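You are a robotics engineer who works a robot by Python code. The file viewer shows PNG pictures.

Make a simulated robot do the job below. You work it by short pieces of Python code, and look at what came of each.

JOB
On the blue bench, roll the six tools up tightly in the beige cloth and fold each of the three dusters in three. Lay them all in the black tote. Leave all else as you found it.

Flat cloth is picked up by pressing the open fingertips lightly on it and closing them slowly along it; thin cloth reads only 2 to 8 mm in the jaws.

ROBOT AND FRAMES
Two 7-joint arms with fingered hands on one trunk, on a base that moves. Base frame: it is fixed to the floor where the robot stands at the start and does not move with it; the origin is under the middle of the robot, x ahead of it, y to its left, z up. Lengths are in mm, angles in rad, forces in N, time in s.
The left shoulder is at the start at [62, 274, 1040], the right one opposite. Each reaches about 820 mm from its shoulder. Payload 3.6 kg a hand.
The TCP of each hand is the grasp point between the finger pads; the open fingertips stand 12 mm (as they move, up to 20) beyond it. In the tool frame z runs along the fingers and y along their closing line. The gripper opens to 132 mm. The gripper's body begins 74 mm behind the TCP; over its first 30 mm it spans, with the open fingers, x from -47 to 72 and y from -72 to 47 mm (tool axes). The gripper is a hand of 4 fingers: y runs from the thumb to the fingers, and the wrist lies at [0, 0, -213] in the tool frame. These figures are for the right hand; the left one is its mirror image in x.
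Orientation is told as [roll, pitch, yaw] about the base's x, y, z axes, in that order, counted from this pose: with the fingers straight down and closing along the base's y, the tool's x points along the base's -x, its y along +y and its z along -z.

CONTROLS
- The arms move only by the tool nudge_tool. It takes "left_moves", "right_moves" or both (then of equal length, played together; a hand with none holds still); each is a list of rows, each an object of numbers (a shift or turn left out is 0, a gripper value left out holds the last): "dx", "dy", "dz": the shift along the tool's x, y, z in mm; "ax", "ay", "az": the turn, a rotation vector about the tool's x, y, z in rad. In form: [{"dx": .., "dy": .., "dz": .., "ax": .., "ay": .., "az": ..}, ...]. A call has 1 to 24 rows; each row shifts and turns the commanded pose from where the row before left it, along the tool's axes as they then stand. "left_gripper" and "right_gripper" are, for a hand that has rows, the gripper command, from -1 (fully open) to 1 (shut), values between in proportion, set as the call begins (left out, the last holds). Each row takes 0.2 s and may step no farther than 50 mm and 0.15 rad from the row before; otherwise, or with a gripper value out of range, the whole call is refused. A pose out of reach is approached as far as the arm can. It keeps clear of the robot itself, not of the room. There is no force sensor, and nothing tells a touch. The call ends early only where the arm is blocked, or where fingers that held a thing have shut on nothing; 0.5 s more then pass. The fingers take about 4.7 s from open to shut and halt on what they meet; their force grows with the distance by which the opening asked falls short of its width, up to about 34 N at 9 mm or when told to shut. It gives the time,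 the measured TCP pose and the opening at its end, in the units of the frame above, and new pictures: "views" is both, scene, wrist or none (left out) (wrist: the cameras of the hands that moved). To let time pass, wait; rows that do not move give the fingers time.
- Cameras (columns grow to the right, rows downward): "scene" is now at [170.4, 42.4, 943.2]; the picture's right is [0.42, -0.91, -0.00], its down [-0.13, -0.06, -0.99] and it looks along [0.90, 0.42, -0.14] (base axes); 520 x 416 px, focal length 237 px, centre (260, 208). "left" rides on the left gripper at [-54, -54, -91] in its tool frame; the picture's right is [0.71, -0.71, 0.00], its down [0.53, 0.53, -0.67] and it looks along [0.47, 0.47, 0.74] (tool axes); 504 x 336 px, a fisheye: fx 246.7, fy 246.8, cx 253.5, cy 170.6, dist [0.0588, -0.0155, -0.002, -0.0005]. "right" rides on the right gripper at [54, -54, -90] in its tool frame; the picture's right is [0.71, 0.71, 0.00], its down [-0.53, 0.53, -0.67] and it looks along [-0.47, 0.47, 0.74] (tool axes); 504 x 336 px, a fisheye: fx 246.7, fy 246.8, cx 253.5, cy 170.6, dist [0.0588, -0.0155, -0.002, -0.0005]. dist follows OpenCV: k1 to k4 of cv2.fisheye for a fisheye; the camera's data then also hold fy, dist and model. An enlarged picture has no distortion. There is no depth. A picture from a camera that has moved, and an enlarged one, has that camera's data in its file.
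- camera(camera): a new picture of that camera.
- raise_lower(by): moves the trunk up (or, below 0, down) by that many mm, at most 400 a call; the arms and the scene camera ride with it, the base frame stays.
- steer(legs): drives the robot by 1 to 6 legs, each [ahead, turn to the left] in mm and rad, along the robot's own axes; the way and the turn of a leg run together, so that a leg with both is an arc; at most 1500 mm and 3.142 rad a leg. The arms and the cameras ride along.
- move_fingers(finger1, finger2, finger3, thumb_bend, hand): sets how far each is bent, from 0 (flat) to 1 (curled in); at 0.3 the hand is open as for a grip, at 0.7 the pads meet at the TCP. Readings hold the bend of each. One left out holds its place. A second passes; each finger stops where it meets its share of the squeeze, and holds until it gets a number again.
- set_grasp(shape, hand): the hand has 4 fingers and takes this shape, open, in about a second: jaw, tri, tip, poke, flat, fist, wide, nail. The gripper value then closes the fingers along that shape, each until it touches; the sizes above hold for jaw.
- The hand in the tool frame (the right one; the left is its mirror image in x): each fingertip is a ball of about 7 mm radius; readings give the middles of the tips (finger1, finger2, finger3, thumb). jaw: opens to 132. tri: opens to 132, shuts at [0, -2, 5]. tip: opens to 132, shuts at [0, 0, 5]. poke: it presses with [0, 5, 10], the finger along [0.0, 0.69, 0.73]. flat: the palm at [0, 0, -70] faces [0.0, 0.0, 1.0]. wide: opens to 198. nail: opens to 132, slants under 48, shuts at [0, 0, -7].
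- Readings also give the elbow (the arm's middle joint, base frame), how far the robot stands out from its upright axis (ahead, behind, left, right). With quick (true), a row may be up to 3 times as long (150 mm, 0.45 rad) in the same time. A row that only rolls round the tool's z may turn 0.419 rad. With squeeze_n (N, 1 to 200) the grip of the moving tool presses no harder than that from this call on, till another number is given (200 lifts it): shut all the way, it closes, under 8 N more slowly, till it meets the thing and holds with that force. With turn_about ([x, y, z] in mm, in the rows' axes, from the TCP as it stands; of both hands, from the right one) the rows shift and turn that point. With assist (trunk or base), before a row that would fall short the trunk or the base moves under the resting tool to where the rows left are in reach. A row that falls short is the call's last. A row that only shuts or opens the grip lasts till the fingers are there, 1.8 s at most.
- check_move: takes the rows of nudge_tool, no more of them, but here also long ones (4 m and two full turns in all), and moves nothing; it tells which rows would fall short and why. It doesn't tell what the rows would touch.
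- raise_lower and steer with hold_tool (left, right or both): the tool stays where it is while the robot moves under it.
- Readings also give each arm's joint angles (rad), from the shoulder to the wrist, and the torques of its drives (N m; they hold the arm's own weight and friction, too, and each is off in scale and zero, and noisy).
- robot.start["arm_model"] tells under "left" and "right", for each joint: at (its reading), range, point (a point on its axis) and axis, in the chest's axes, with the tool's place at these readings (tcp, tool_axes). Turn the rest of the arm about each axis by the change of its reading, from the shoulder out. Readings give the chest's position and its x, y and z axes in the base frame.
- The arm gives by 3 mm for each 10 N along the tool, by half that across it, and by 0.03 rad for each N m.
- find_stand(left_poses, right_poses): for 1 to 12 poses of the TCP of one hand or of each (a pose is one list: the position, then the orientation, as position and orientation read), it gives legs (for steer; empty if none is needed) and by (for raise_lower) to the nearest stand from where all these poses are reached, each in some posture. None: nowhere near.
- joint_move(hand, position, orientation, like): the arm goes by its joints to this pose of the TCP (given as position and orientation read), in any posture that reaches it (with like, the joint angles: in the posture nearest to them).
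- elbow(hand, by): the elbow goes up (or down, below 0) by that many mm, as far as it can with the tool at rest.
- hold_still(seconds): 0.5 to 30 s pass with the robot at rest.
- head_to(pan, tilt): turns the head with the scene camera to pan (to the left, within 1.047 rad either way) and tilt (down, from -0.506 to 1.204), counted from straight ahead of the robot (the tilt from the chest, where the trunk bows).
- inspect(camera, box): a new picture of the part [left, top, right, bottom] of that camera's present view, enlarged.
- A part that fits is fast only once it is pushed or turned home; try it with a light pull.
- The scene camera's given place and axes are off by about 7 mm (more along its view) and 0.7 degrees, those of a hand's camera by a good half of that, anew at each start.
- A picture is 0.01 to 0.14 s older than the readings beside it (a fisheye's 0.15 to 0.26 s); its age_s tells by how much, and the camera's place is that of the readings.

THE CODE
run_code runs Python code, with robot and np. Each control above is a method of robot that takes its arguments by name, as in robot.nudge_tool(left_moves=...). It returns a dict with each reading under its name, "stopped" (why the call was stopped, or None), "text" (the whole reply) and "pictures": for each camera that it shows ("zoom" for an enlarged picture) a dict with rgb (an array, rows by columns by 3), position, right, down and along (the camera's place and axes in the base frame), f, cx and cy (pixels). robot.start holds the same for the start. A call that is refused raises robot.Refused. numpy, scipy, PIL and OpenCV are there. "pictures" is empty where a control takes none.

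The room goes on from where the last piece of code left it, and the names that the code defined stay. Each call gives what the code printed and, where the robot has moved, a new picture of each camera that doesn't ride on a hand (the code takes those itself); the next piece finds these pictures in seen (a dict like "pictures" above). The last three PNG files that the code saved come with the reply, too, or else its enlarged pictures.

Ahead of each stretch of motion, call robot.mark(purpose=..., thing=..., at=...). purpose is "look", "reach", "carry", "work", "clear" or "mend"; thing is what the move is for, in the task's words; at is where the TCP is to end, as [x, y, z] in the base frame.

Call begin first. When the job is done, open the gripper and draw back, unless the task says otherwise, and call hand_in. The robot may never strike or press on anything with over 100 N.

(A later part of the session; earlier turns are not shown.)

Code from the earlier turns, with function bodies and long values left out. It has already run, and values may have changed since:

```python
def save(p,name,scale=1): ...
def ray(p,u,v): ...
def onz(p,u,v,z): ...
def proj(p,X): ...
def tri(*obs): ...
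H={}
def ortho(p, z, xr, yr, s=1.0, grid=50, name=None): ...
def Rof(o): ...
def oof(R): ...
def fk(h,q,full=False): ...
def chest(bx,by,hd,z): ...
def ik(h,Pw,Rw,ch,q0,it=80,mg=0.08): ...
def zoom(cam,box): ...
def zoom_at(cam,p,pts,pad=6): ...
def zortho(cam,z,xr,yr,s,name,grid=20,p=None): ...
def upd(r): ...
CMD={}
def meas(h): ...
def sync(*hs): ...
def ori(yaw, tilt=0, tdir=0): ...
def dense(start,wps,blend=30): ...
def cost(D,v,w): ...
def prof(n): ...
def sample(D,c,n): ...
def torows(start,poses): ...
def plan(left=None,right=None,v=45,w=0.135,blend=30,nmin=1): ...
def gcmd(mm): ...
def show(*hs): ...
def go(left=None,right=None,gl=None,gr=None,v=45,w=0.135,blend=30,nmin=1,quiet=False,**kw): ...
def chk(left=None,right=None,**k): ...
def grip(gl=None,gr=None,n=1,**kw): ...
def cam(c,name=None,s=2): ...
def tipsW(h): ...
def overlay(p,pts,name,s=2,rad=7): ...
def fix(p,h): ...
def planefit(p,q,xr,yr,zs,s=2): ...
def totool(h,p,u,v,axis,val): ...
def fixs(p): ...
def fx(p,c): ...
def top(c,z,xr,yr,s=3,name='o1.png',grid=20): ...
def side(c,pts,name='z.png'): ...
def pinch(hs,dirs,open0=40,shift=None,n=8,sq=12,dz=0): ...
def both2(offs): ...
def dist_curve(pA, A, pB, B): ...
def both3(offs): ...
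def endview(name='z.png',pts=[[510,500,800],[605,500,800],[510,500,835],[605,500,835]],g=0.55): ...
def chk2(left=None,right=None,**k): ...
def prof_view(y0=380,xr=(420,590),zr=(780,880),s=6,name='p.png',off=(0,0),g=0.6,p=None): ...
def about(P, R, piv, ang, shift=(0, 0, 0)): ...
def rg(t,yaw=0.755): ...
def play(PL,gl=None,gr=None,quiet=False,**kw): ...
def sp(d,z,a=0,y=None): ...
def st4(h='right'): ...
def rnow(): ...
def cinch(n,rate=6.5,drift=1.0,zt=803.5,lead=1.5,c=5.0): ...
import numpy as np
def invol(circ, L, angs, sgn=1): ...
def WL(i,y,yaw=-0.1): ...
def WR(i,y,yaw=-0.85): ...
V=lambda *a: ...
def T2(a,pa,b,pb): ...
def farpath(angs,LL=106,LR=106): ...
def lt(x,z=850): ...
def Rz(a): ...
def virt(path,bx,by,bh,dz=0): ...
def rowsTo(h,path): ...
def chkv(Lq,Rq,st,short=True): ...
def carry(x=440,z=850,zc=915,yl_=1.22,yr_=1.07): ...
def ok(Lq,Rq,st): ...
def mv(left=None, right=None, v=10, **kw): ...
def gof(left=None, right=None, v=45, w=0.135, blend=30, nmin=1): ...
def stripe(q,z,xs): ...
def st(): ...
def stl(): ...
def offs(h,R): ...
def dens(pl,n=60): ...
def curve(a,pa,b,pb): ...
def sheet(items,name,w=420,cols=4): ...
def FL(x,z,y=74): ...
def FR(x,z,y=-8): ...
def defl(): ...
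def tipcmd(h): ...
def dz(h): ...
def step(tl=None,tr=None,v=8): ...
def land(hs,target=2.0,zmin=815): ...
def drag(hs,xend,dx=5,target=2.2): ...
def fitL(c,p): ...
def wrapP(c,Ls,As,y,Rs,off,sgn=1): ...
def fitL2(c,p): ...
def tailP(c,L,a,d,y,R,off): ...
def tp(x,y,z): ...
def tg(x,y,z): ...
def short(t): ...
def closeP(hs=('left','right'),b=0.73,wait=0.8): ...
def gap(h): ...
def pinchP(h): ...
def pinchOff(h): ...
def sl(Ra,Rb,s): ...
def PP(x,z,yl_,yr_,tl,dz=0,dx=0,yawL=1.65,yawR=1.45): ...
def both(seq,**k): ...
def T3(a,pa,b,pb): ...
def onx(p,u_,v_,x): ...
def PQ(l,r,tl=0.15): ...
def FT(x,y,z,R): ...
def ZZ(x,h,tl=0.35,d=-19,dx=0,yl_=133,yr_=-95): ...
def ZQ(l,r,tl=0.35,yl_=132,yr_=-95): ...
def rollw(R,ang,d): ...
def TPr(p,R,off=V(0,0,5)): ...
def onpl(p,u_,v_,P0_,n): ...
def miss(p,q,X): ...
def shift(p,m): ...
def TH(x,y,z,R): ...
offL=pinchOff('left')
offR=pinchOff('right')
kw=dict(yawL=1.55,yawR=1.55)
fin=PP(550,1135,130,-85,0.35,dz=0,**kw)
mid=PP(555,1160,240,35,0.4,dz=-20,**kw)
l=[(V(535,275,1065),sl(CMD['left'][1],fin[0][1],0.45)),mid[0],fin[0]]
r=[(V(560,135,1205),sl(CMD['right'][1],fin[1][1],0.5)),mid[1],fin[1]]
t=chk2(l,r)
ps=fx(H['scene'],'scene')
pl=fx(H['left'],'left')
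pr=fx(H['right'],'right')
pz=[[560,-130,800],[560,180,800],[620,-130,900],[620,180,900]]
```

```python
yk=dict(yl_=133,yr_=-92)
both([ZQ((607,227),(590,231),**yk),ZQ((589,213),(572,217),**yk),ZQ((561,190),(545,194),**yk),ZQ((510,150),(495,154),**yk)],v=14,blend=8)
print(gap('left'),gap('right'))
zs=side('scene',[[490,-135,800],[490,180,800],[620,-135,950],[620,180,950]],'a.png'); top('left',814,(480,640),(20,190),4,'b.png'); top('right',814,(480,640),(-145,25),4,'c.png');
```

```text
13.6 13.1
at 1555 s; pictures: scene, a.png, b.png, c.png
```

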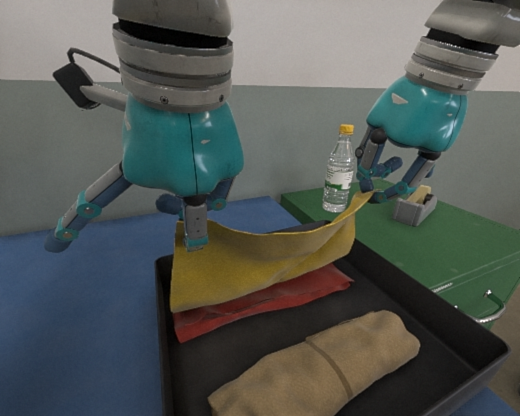

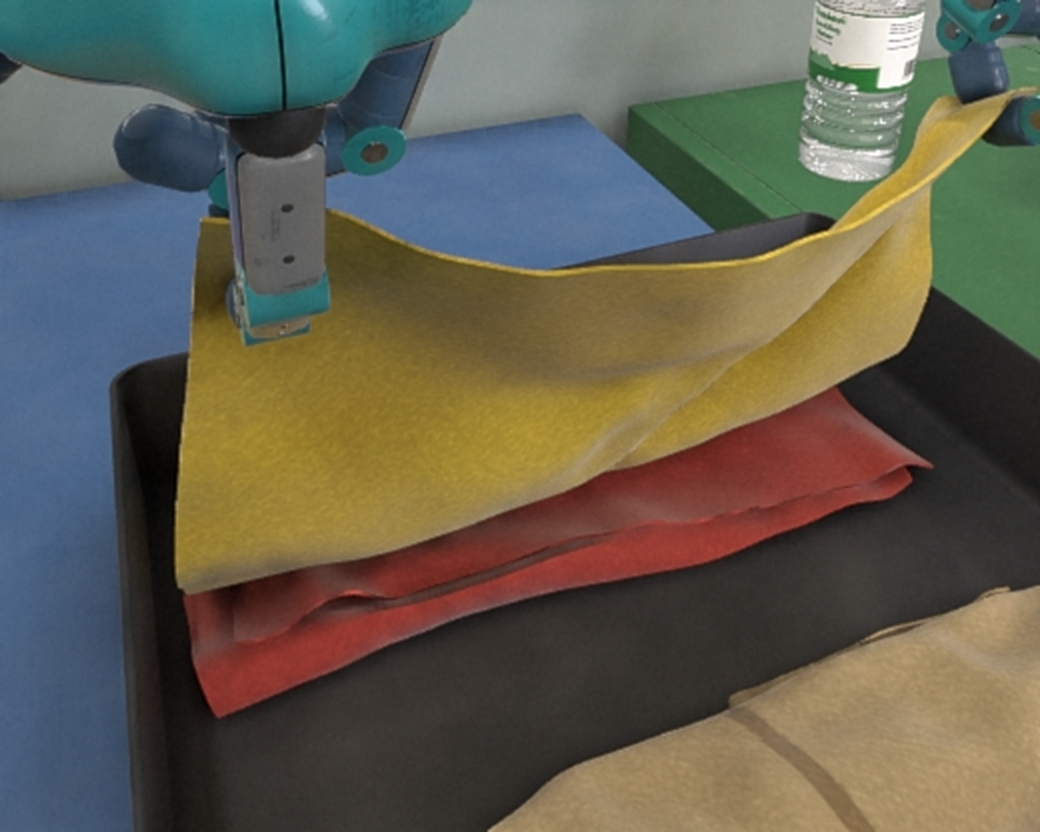

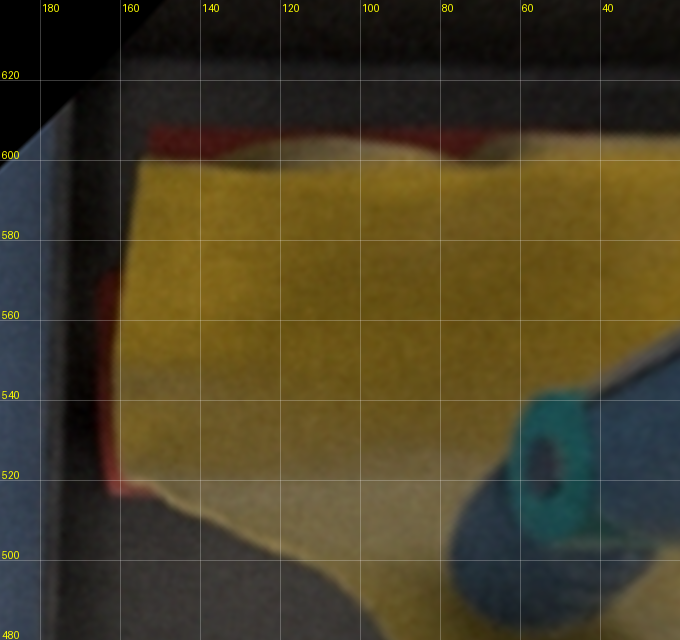

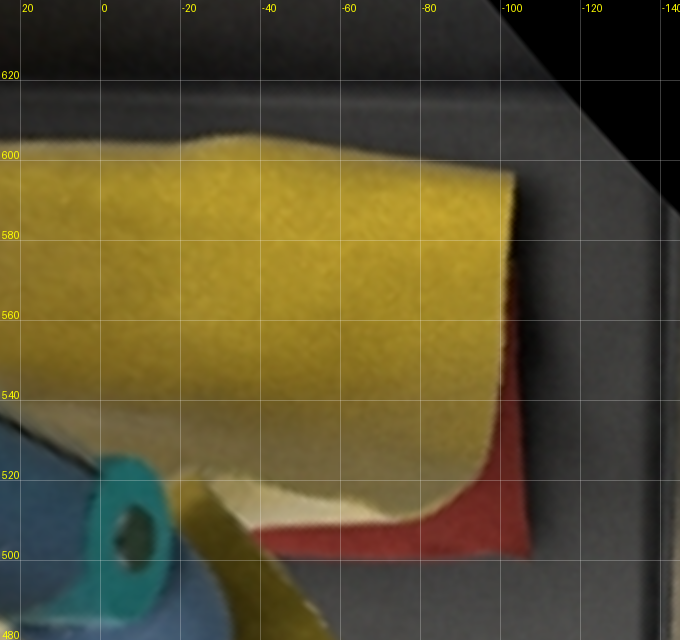

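```python
zl=side('left',[[560,40,800],[560,170,800],[625,40,840],[625,170,840]],'a.png'); zr=side('right',[[540,-125,800],[540,0,800],[625,-125,840],[625,0,840]],'b.png')
print(T2(zs,(178,583),zl,(0,0)) if False else '')
for q in [(180,585),(400,550),(610,470),(900,350)]: print(q,[onz(zs,q[0]/2,q[1]/2,z).round(0) for z in (825,845)])
```

```text
(180, 585) [array([546., 169., 825.]), array([526., 169., 845.])]
(400, 550) [array([529., 101., 825.]), array([511., 105., 845.])]
(610, 470) [array([531.,  18., 825.]), array([513.,  29., 845.])]
(900, 350) [array([ 540., -133.,  825.]), array([ 521., -110.,  845.])]
at 1555 s; pictures: a.png, b.png
```

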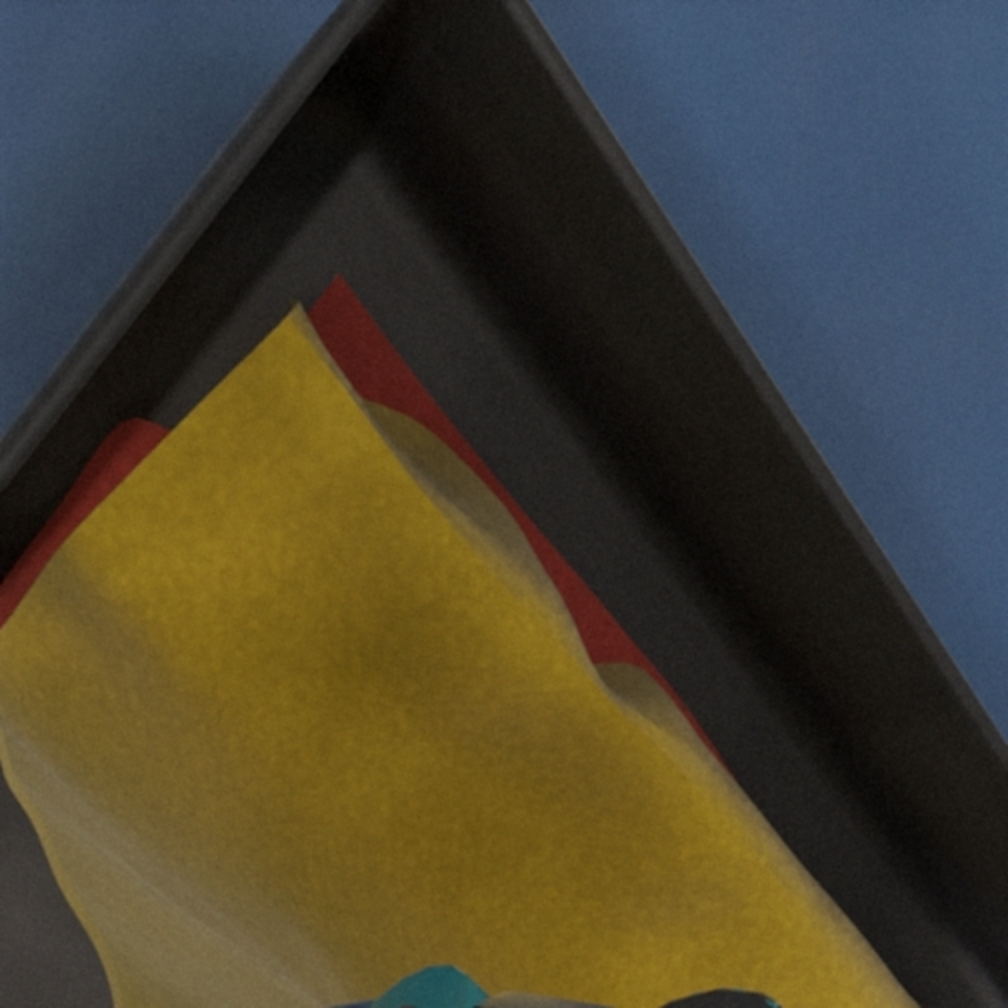

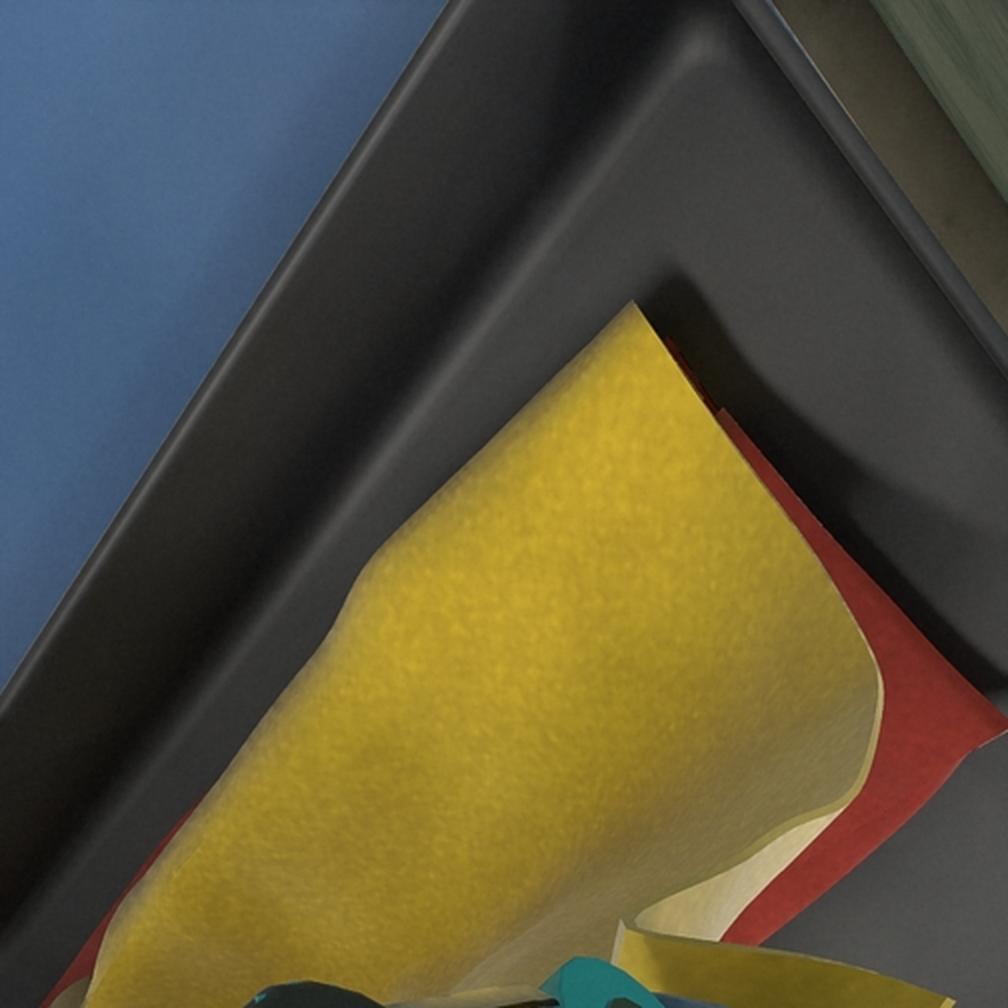

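```python
both([ZQ((492,160),(476,165),**yk)],v=8,blend=8)
print(gap('left'),gap('right'))
zs=side('scene',[[490,-135,800],[490,180,800],[620,-135,950],[620,180,950]],'a.png'); top('left',816,(480,640),(20,190),4,'b.png'); top('right',816,(480,640),(-145,25),4,'c.png');
```

```text
13.6 13.1
at 1556 s; pictures: scene, a.png, b.png, c.png
```

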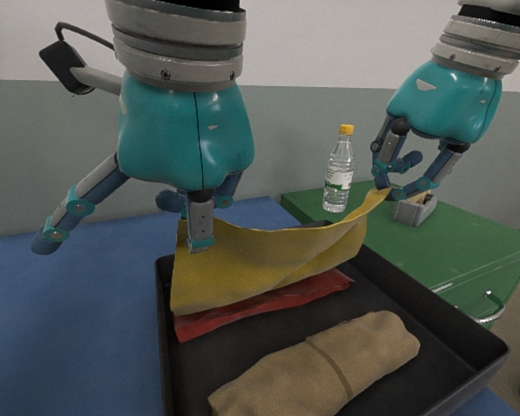

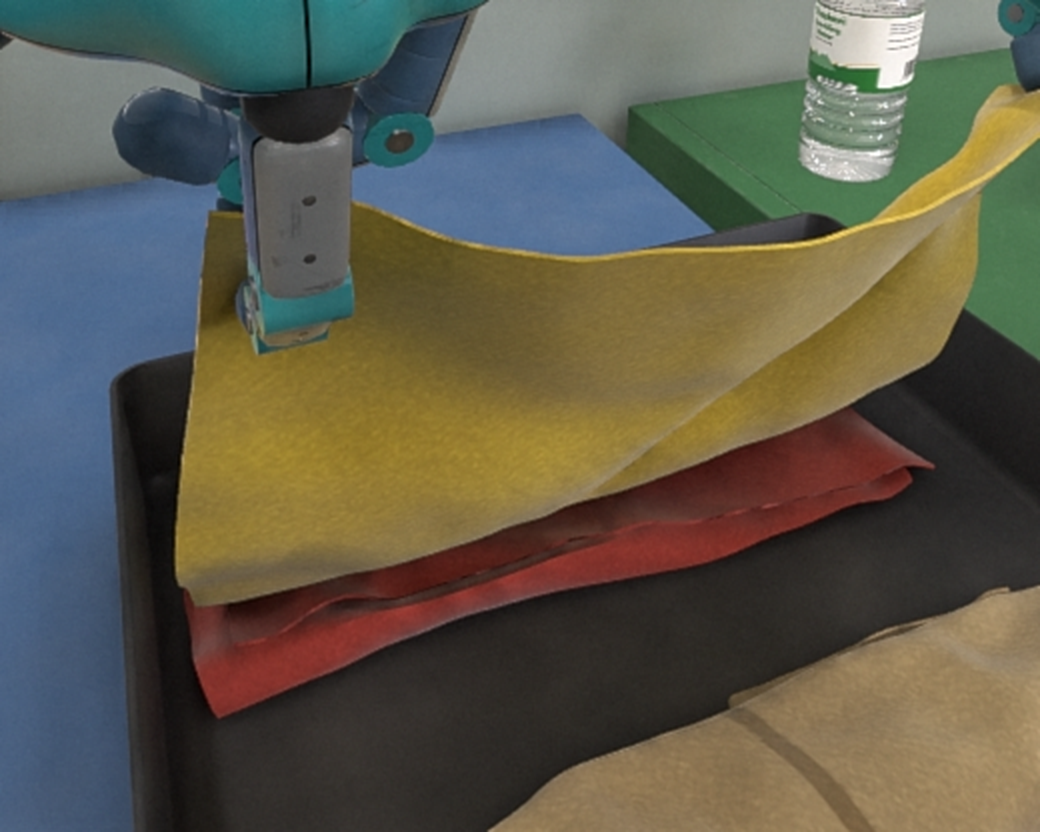

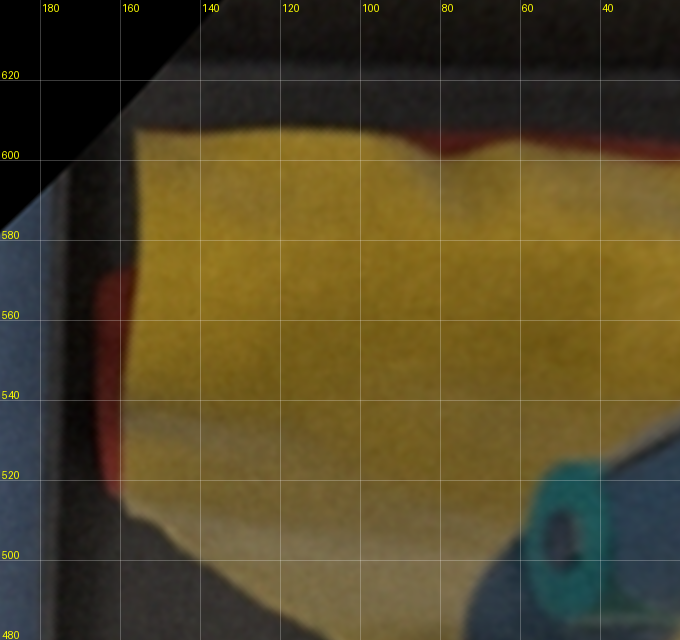

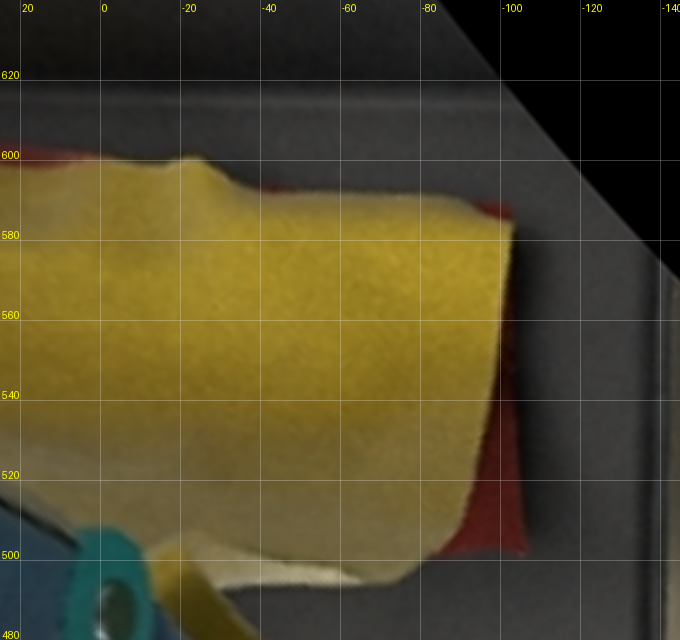

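```python
both([ZQ((487,162),(464,170),**yk)],v=8,blend=8)
print(gap('left'),gap('right'))
zs=side('scene',[[490,-135,800],[490,180,800],[620,-135,950],[620,180,950]],'a.png'); top('left',816,(480,640),(20,190),4,'b.png'); top('right',816,(480,640),(-145,25),4,'c.png');
```

```text
right hand would fall short: row 2 (row 2: joint 4, 6 at its end (1 is at the shoulder); short by 8.0 mm and 0.0 rad; another posture of the arm reaches the last pose; with assist the robot looks for a place from which the rows are in reach)
13.6 13.1
at 1556 s; pictures: scene, a.png, b.png, c.png
```

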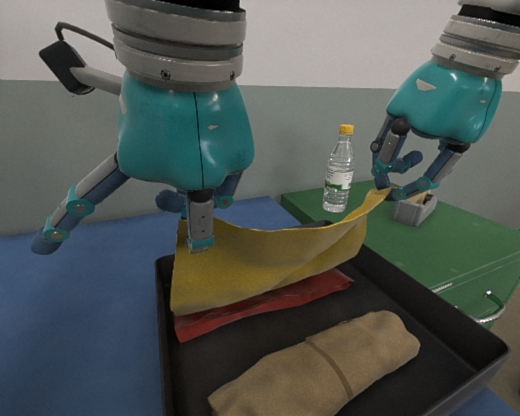

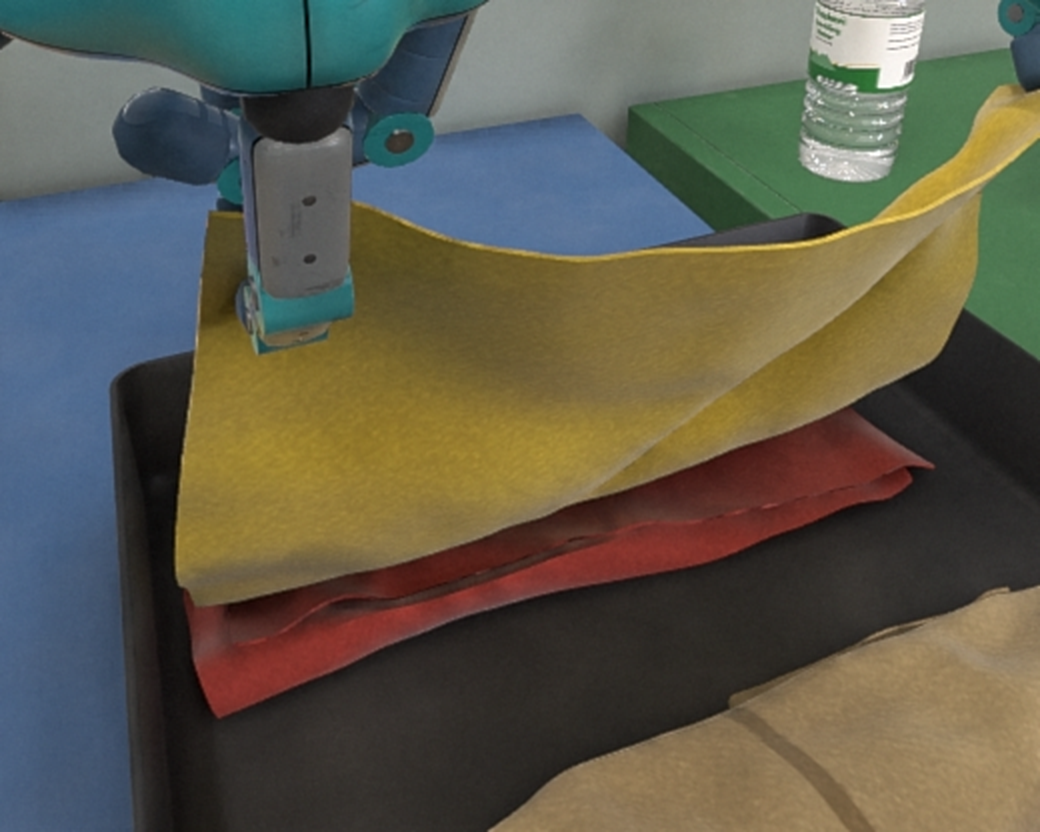

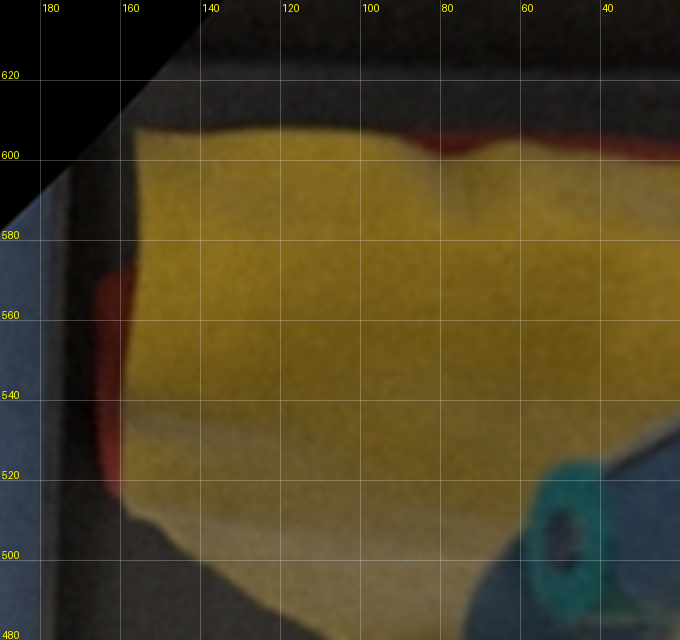

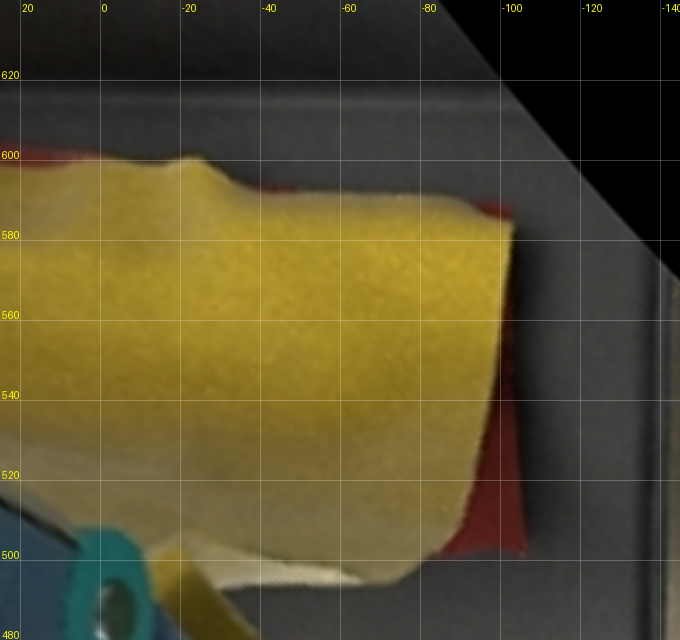

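```python
both([ZQ((488,163),(469,175),0.28,**yk)],v=8,blend=8)
print(gap('left'),gap('right'),pinchP('left').round(1),pinchP('right').round(1))
top('left',816,(480,640),(20,190),4,'b.png'); top('right',816,(480,640),(-145,25),4,'c.png');
```

```text
13.6 13.1 [489.3 132.9 976.7] [470.6 -92.3 988.7]
at 1558 s; pictures: scene, b.png, c.png
```

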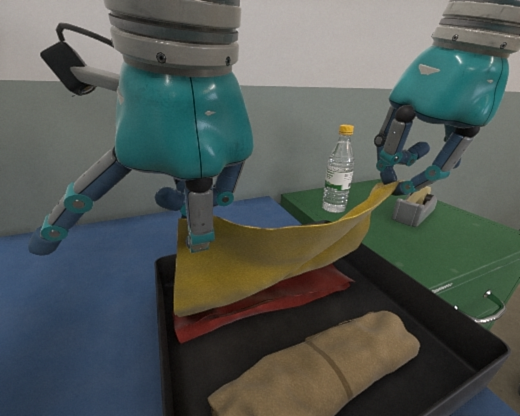

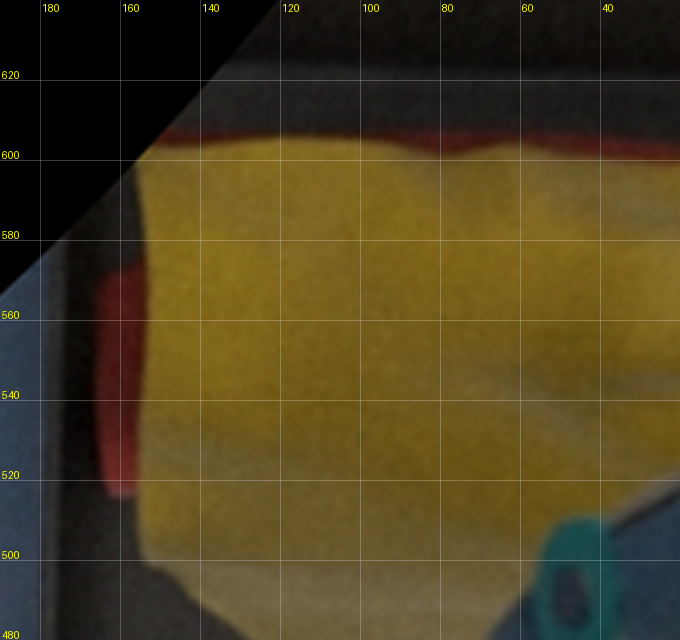

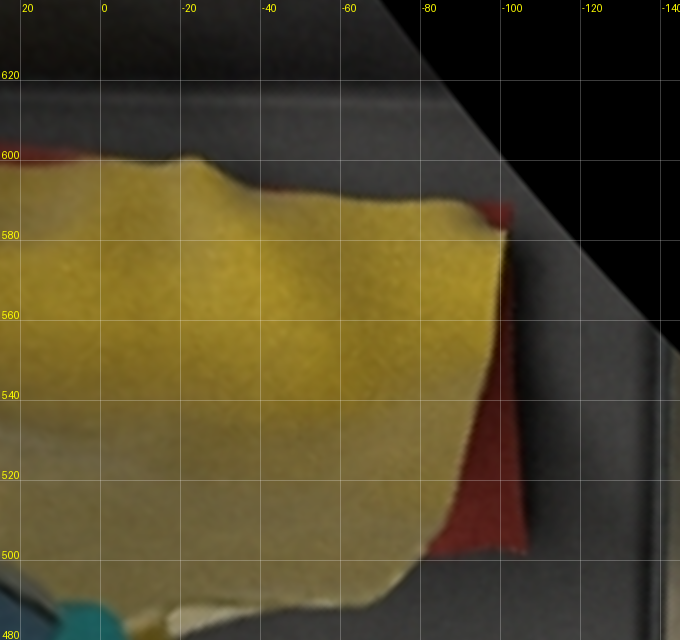

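```python
zr=side('right',[[560,-115,800],[560,-50,800],[610,-115,830],[610,-50,830]],'a.png'); zl=side('left',[[560,-115,800],[560,0,800],[610,-115,830],[610,0,830]],'b.png')
```

```text
at 1558 s; pictures: a.png, b.png
```

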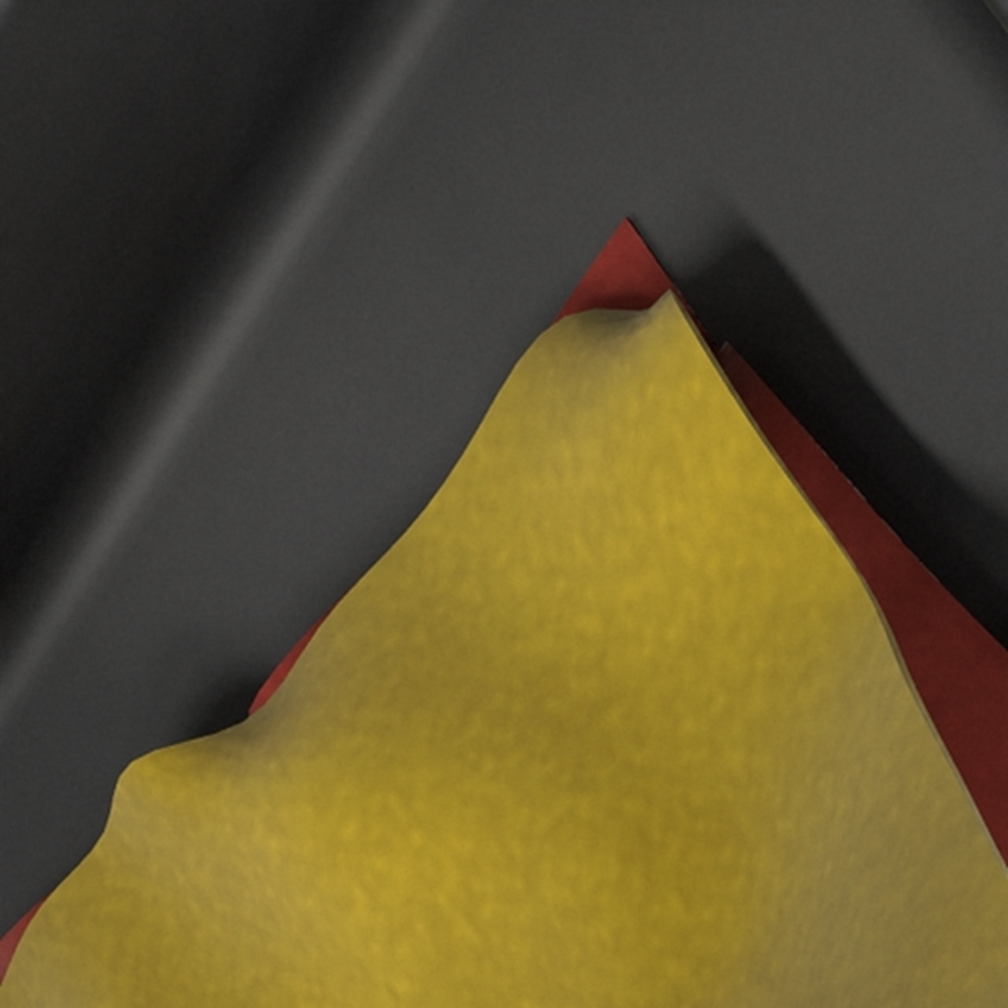

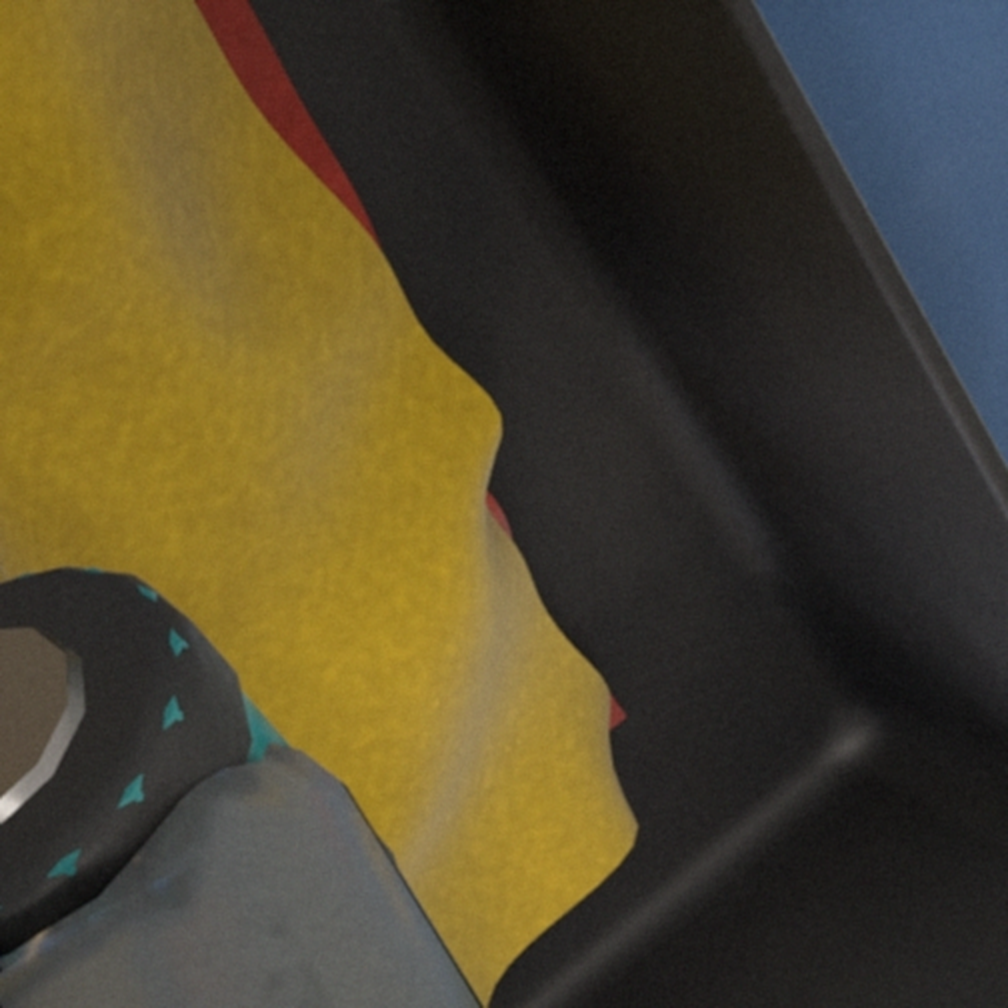

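```python
both([ZQ((516,151),(502,155),0.33,**yk),ZQ((534,138),(520,142),**yk),ZQ((575,98),(561,102),**yk)],v=15,blend=8)
print(gap('left'),gap('right'))
zs=side('scene',[[490,-135,800],[490,180,800],[620,-135,930],[620,180,930]],'a.png'); cam('left','b.png'); cam('right','c.png');
```

```text
13.6 13.1
at 1561 s; pictures: scene, a.png, b.png, c.png
```

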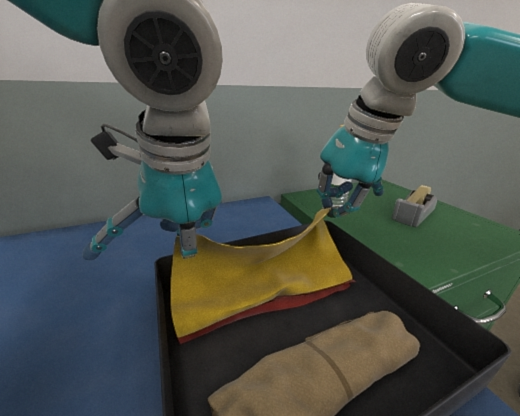

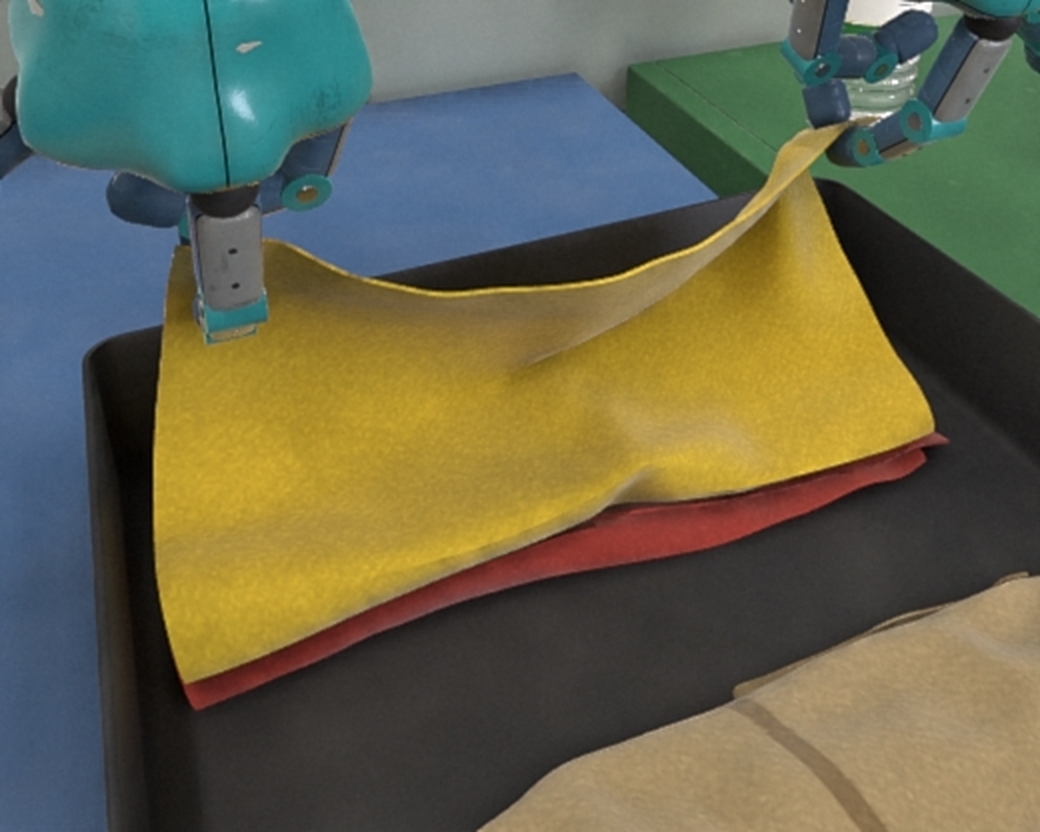

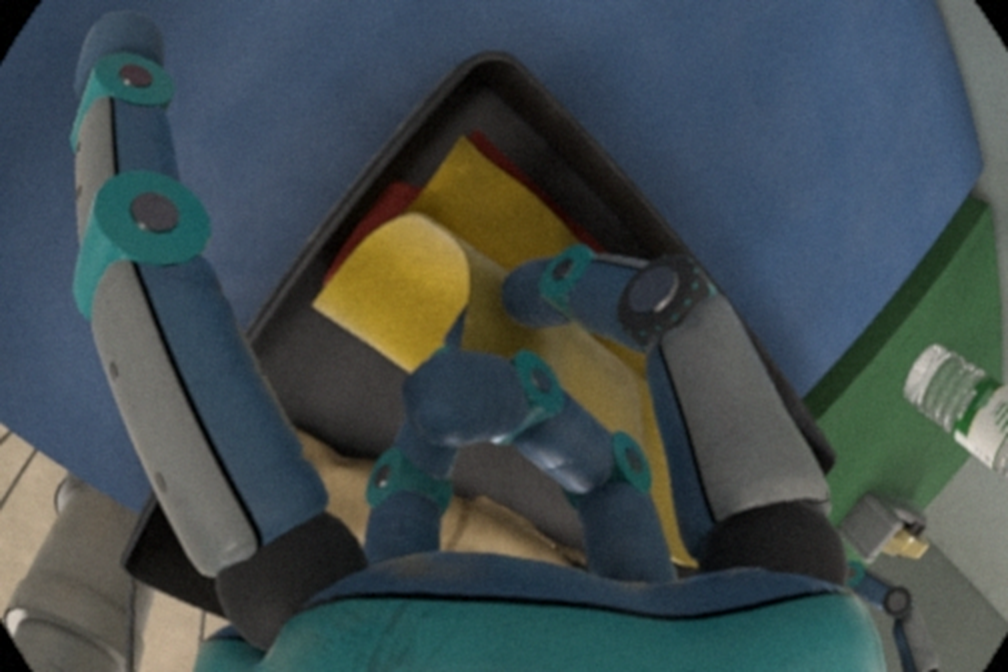

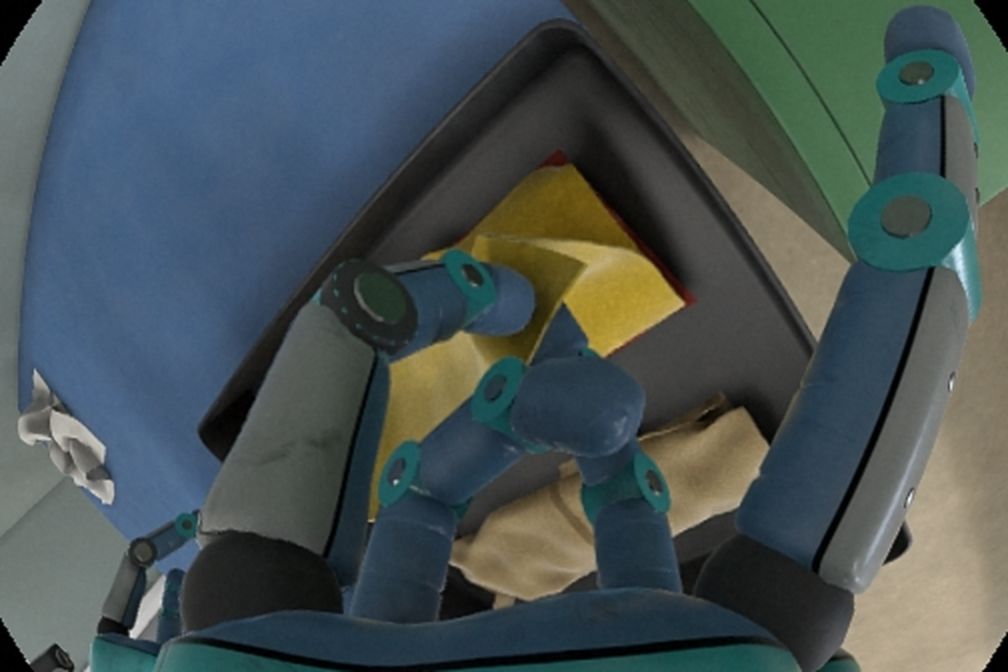

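```python
yk=dict(yl_=135,yr_=-94)
both([ZQ((605,66),(591,71),**yk),ZQ((590,56),(573,60),0.33,**yk),ZQ((565,42),(542,44),0.3,**yk),ZQ((548,35),(521,33),0.27,**yk)],v=13,blend=5)
print(gap('left'),gap('right')); stl(); st()
zs=side('scene',[[490,-135,800],[490,180,800],[620,-135,890],[620,180,890]],'a.png'); cam('left','b.png'); cam('right','c.png');
```

```text
12.3 13.1
L cmd [549.5 134.7 850.5] err [1.6 1.4 1.8] [0.03, 0.69, 1.0, 0.71] [[544.0, 137.0, 845.0], [554.0, 136.0, 851.0]]
cmd [521.3 -95.3 850.1] err [3.  0.6 0.7] [0.01, 0.69, 1.0, 0.72] [[518.0, -95.0, 842.0], [528.0, -95.0, 851.0]]
at 1563 s; pictures: scene, a.png, b.png, c.png
```

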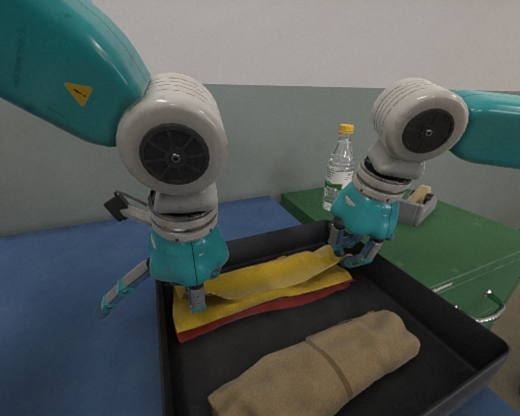

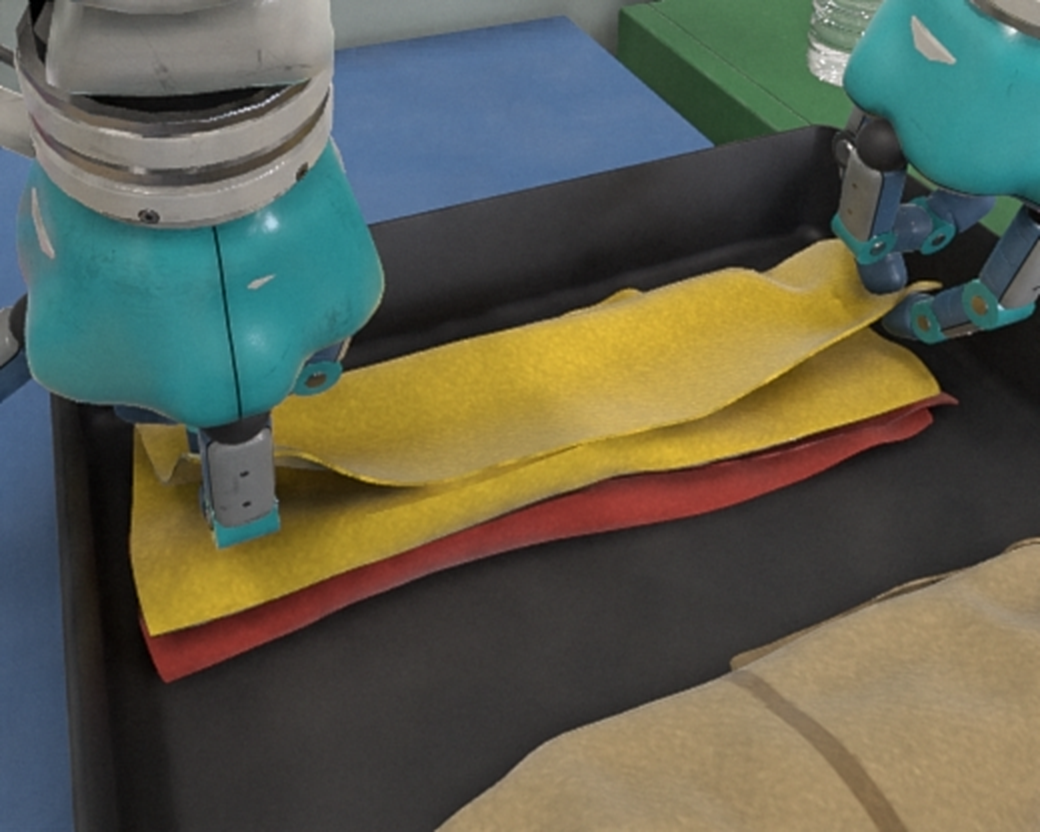

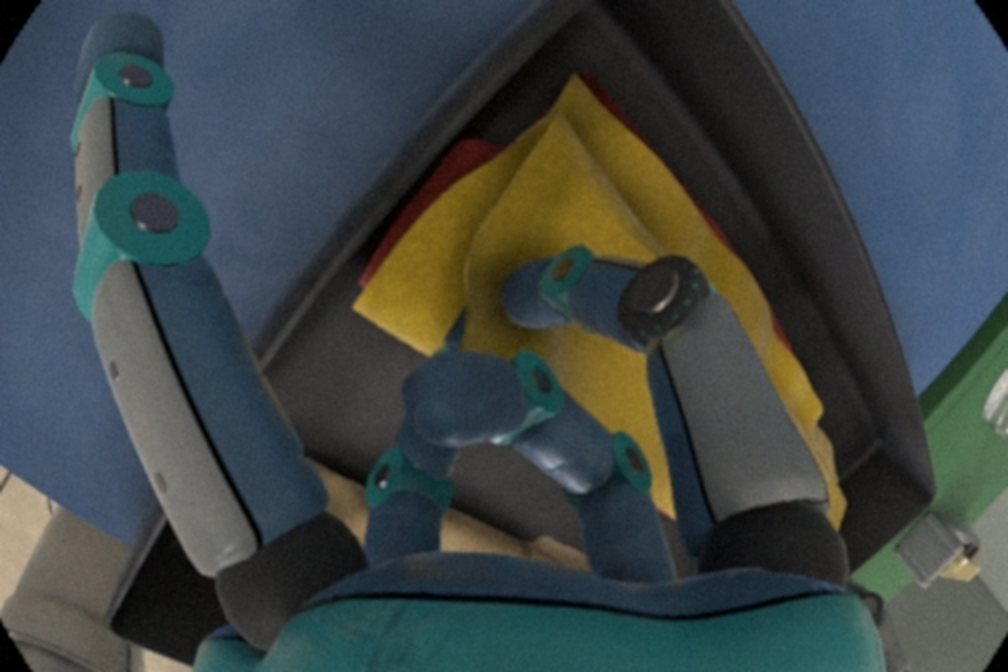

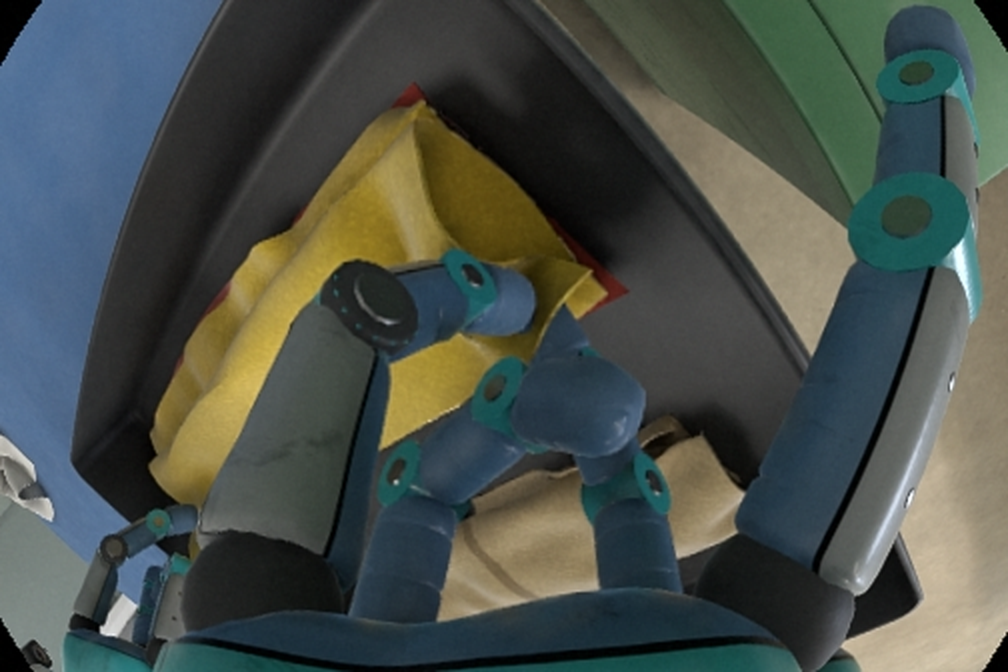

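```python
kw=dict(yawL=1.55,yawR=0.95)
both([ZQ((545,28),(518,26),0.25,yl_=136,yr_=-95)],v=8,w=0.12)
print(gap('left'),gap('right')); stl(); st()
zs=side('scene',[[490,-135,800],[490,180,800],[620,-135,890],[620,180,890]],'a.png'); cam('left','b.png'); cam('right','c.png');
```

```text
12.3 12.0
L cmd [546.6 135.7 843.5] err [1.1 1.1 1.5] [0.03, 0.69, 1.0, 0.71] [[540.0, 137.0, 838.0], [551.0, 137.0, 843.0]]
cmd [518.1 -97.9 843. ] err [3.8 0.9 0.8] [0.01, 0.68, 1.0, 0.72] [[516.0, -92.0, 836.0], [524.0, -98.0, 843.0]]
at 1565 s; pictures: scene, a.png, b.png, c.png
```

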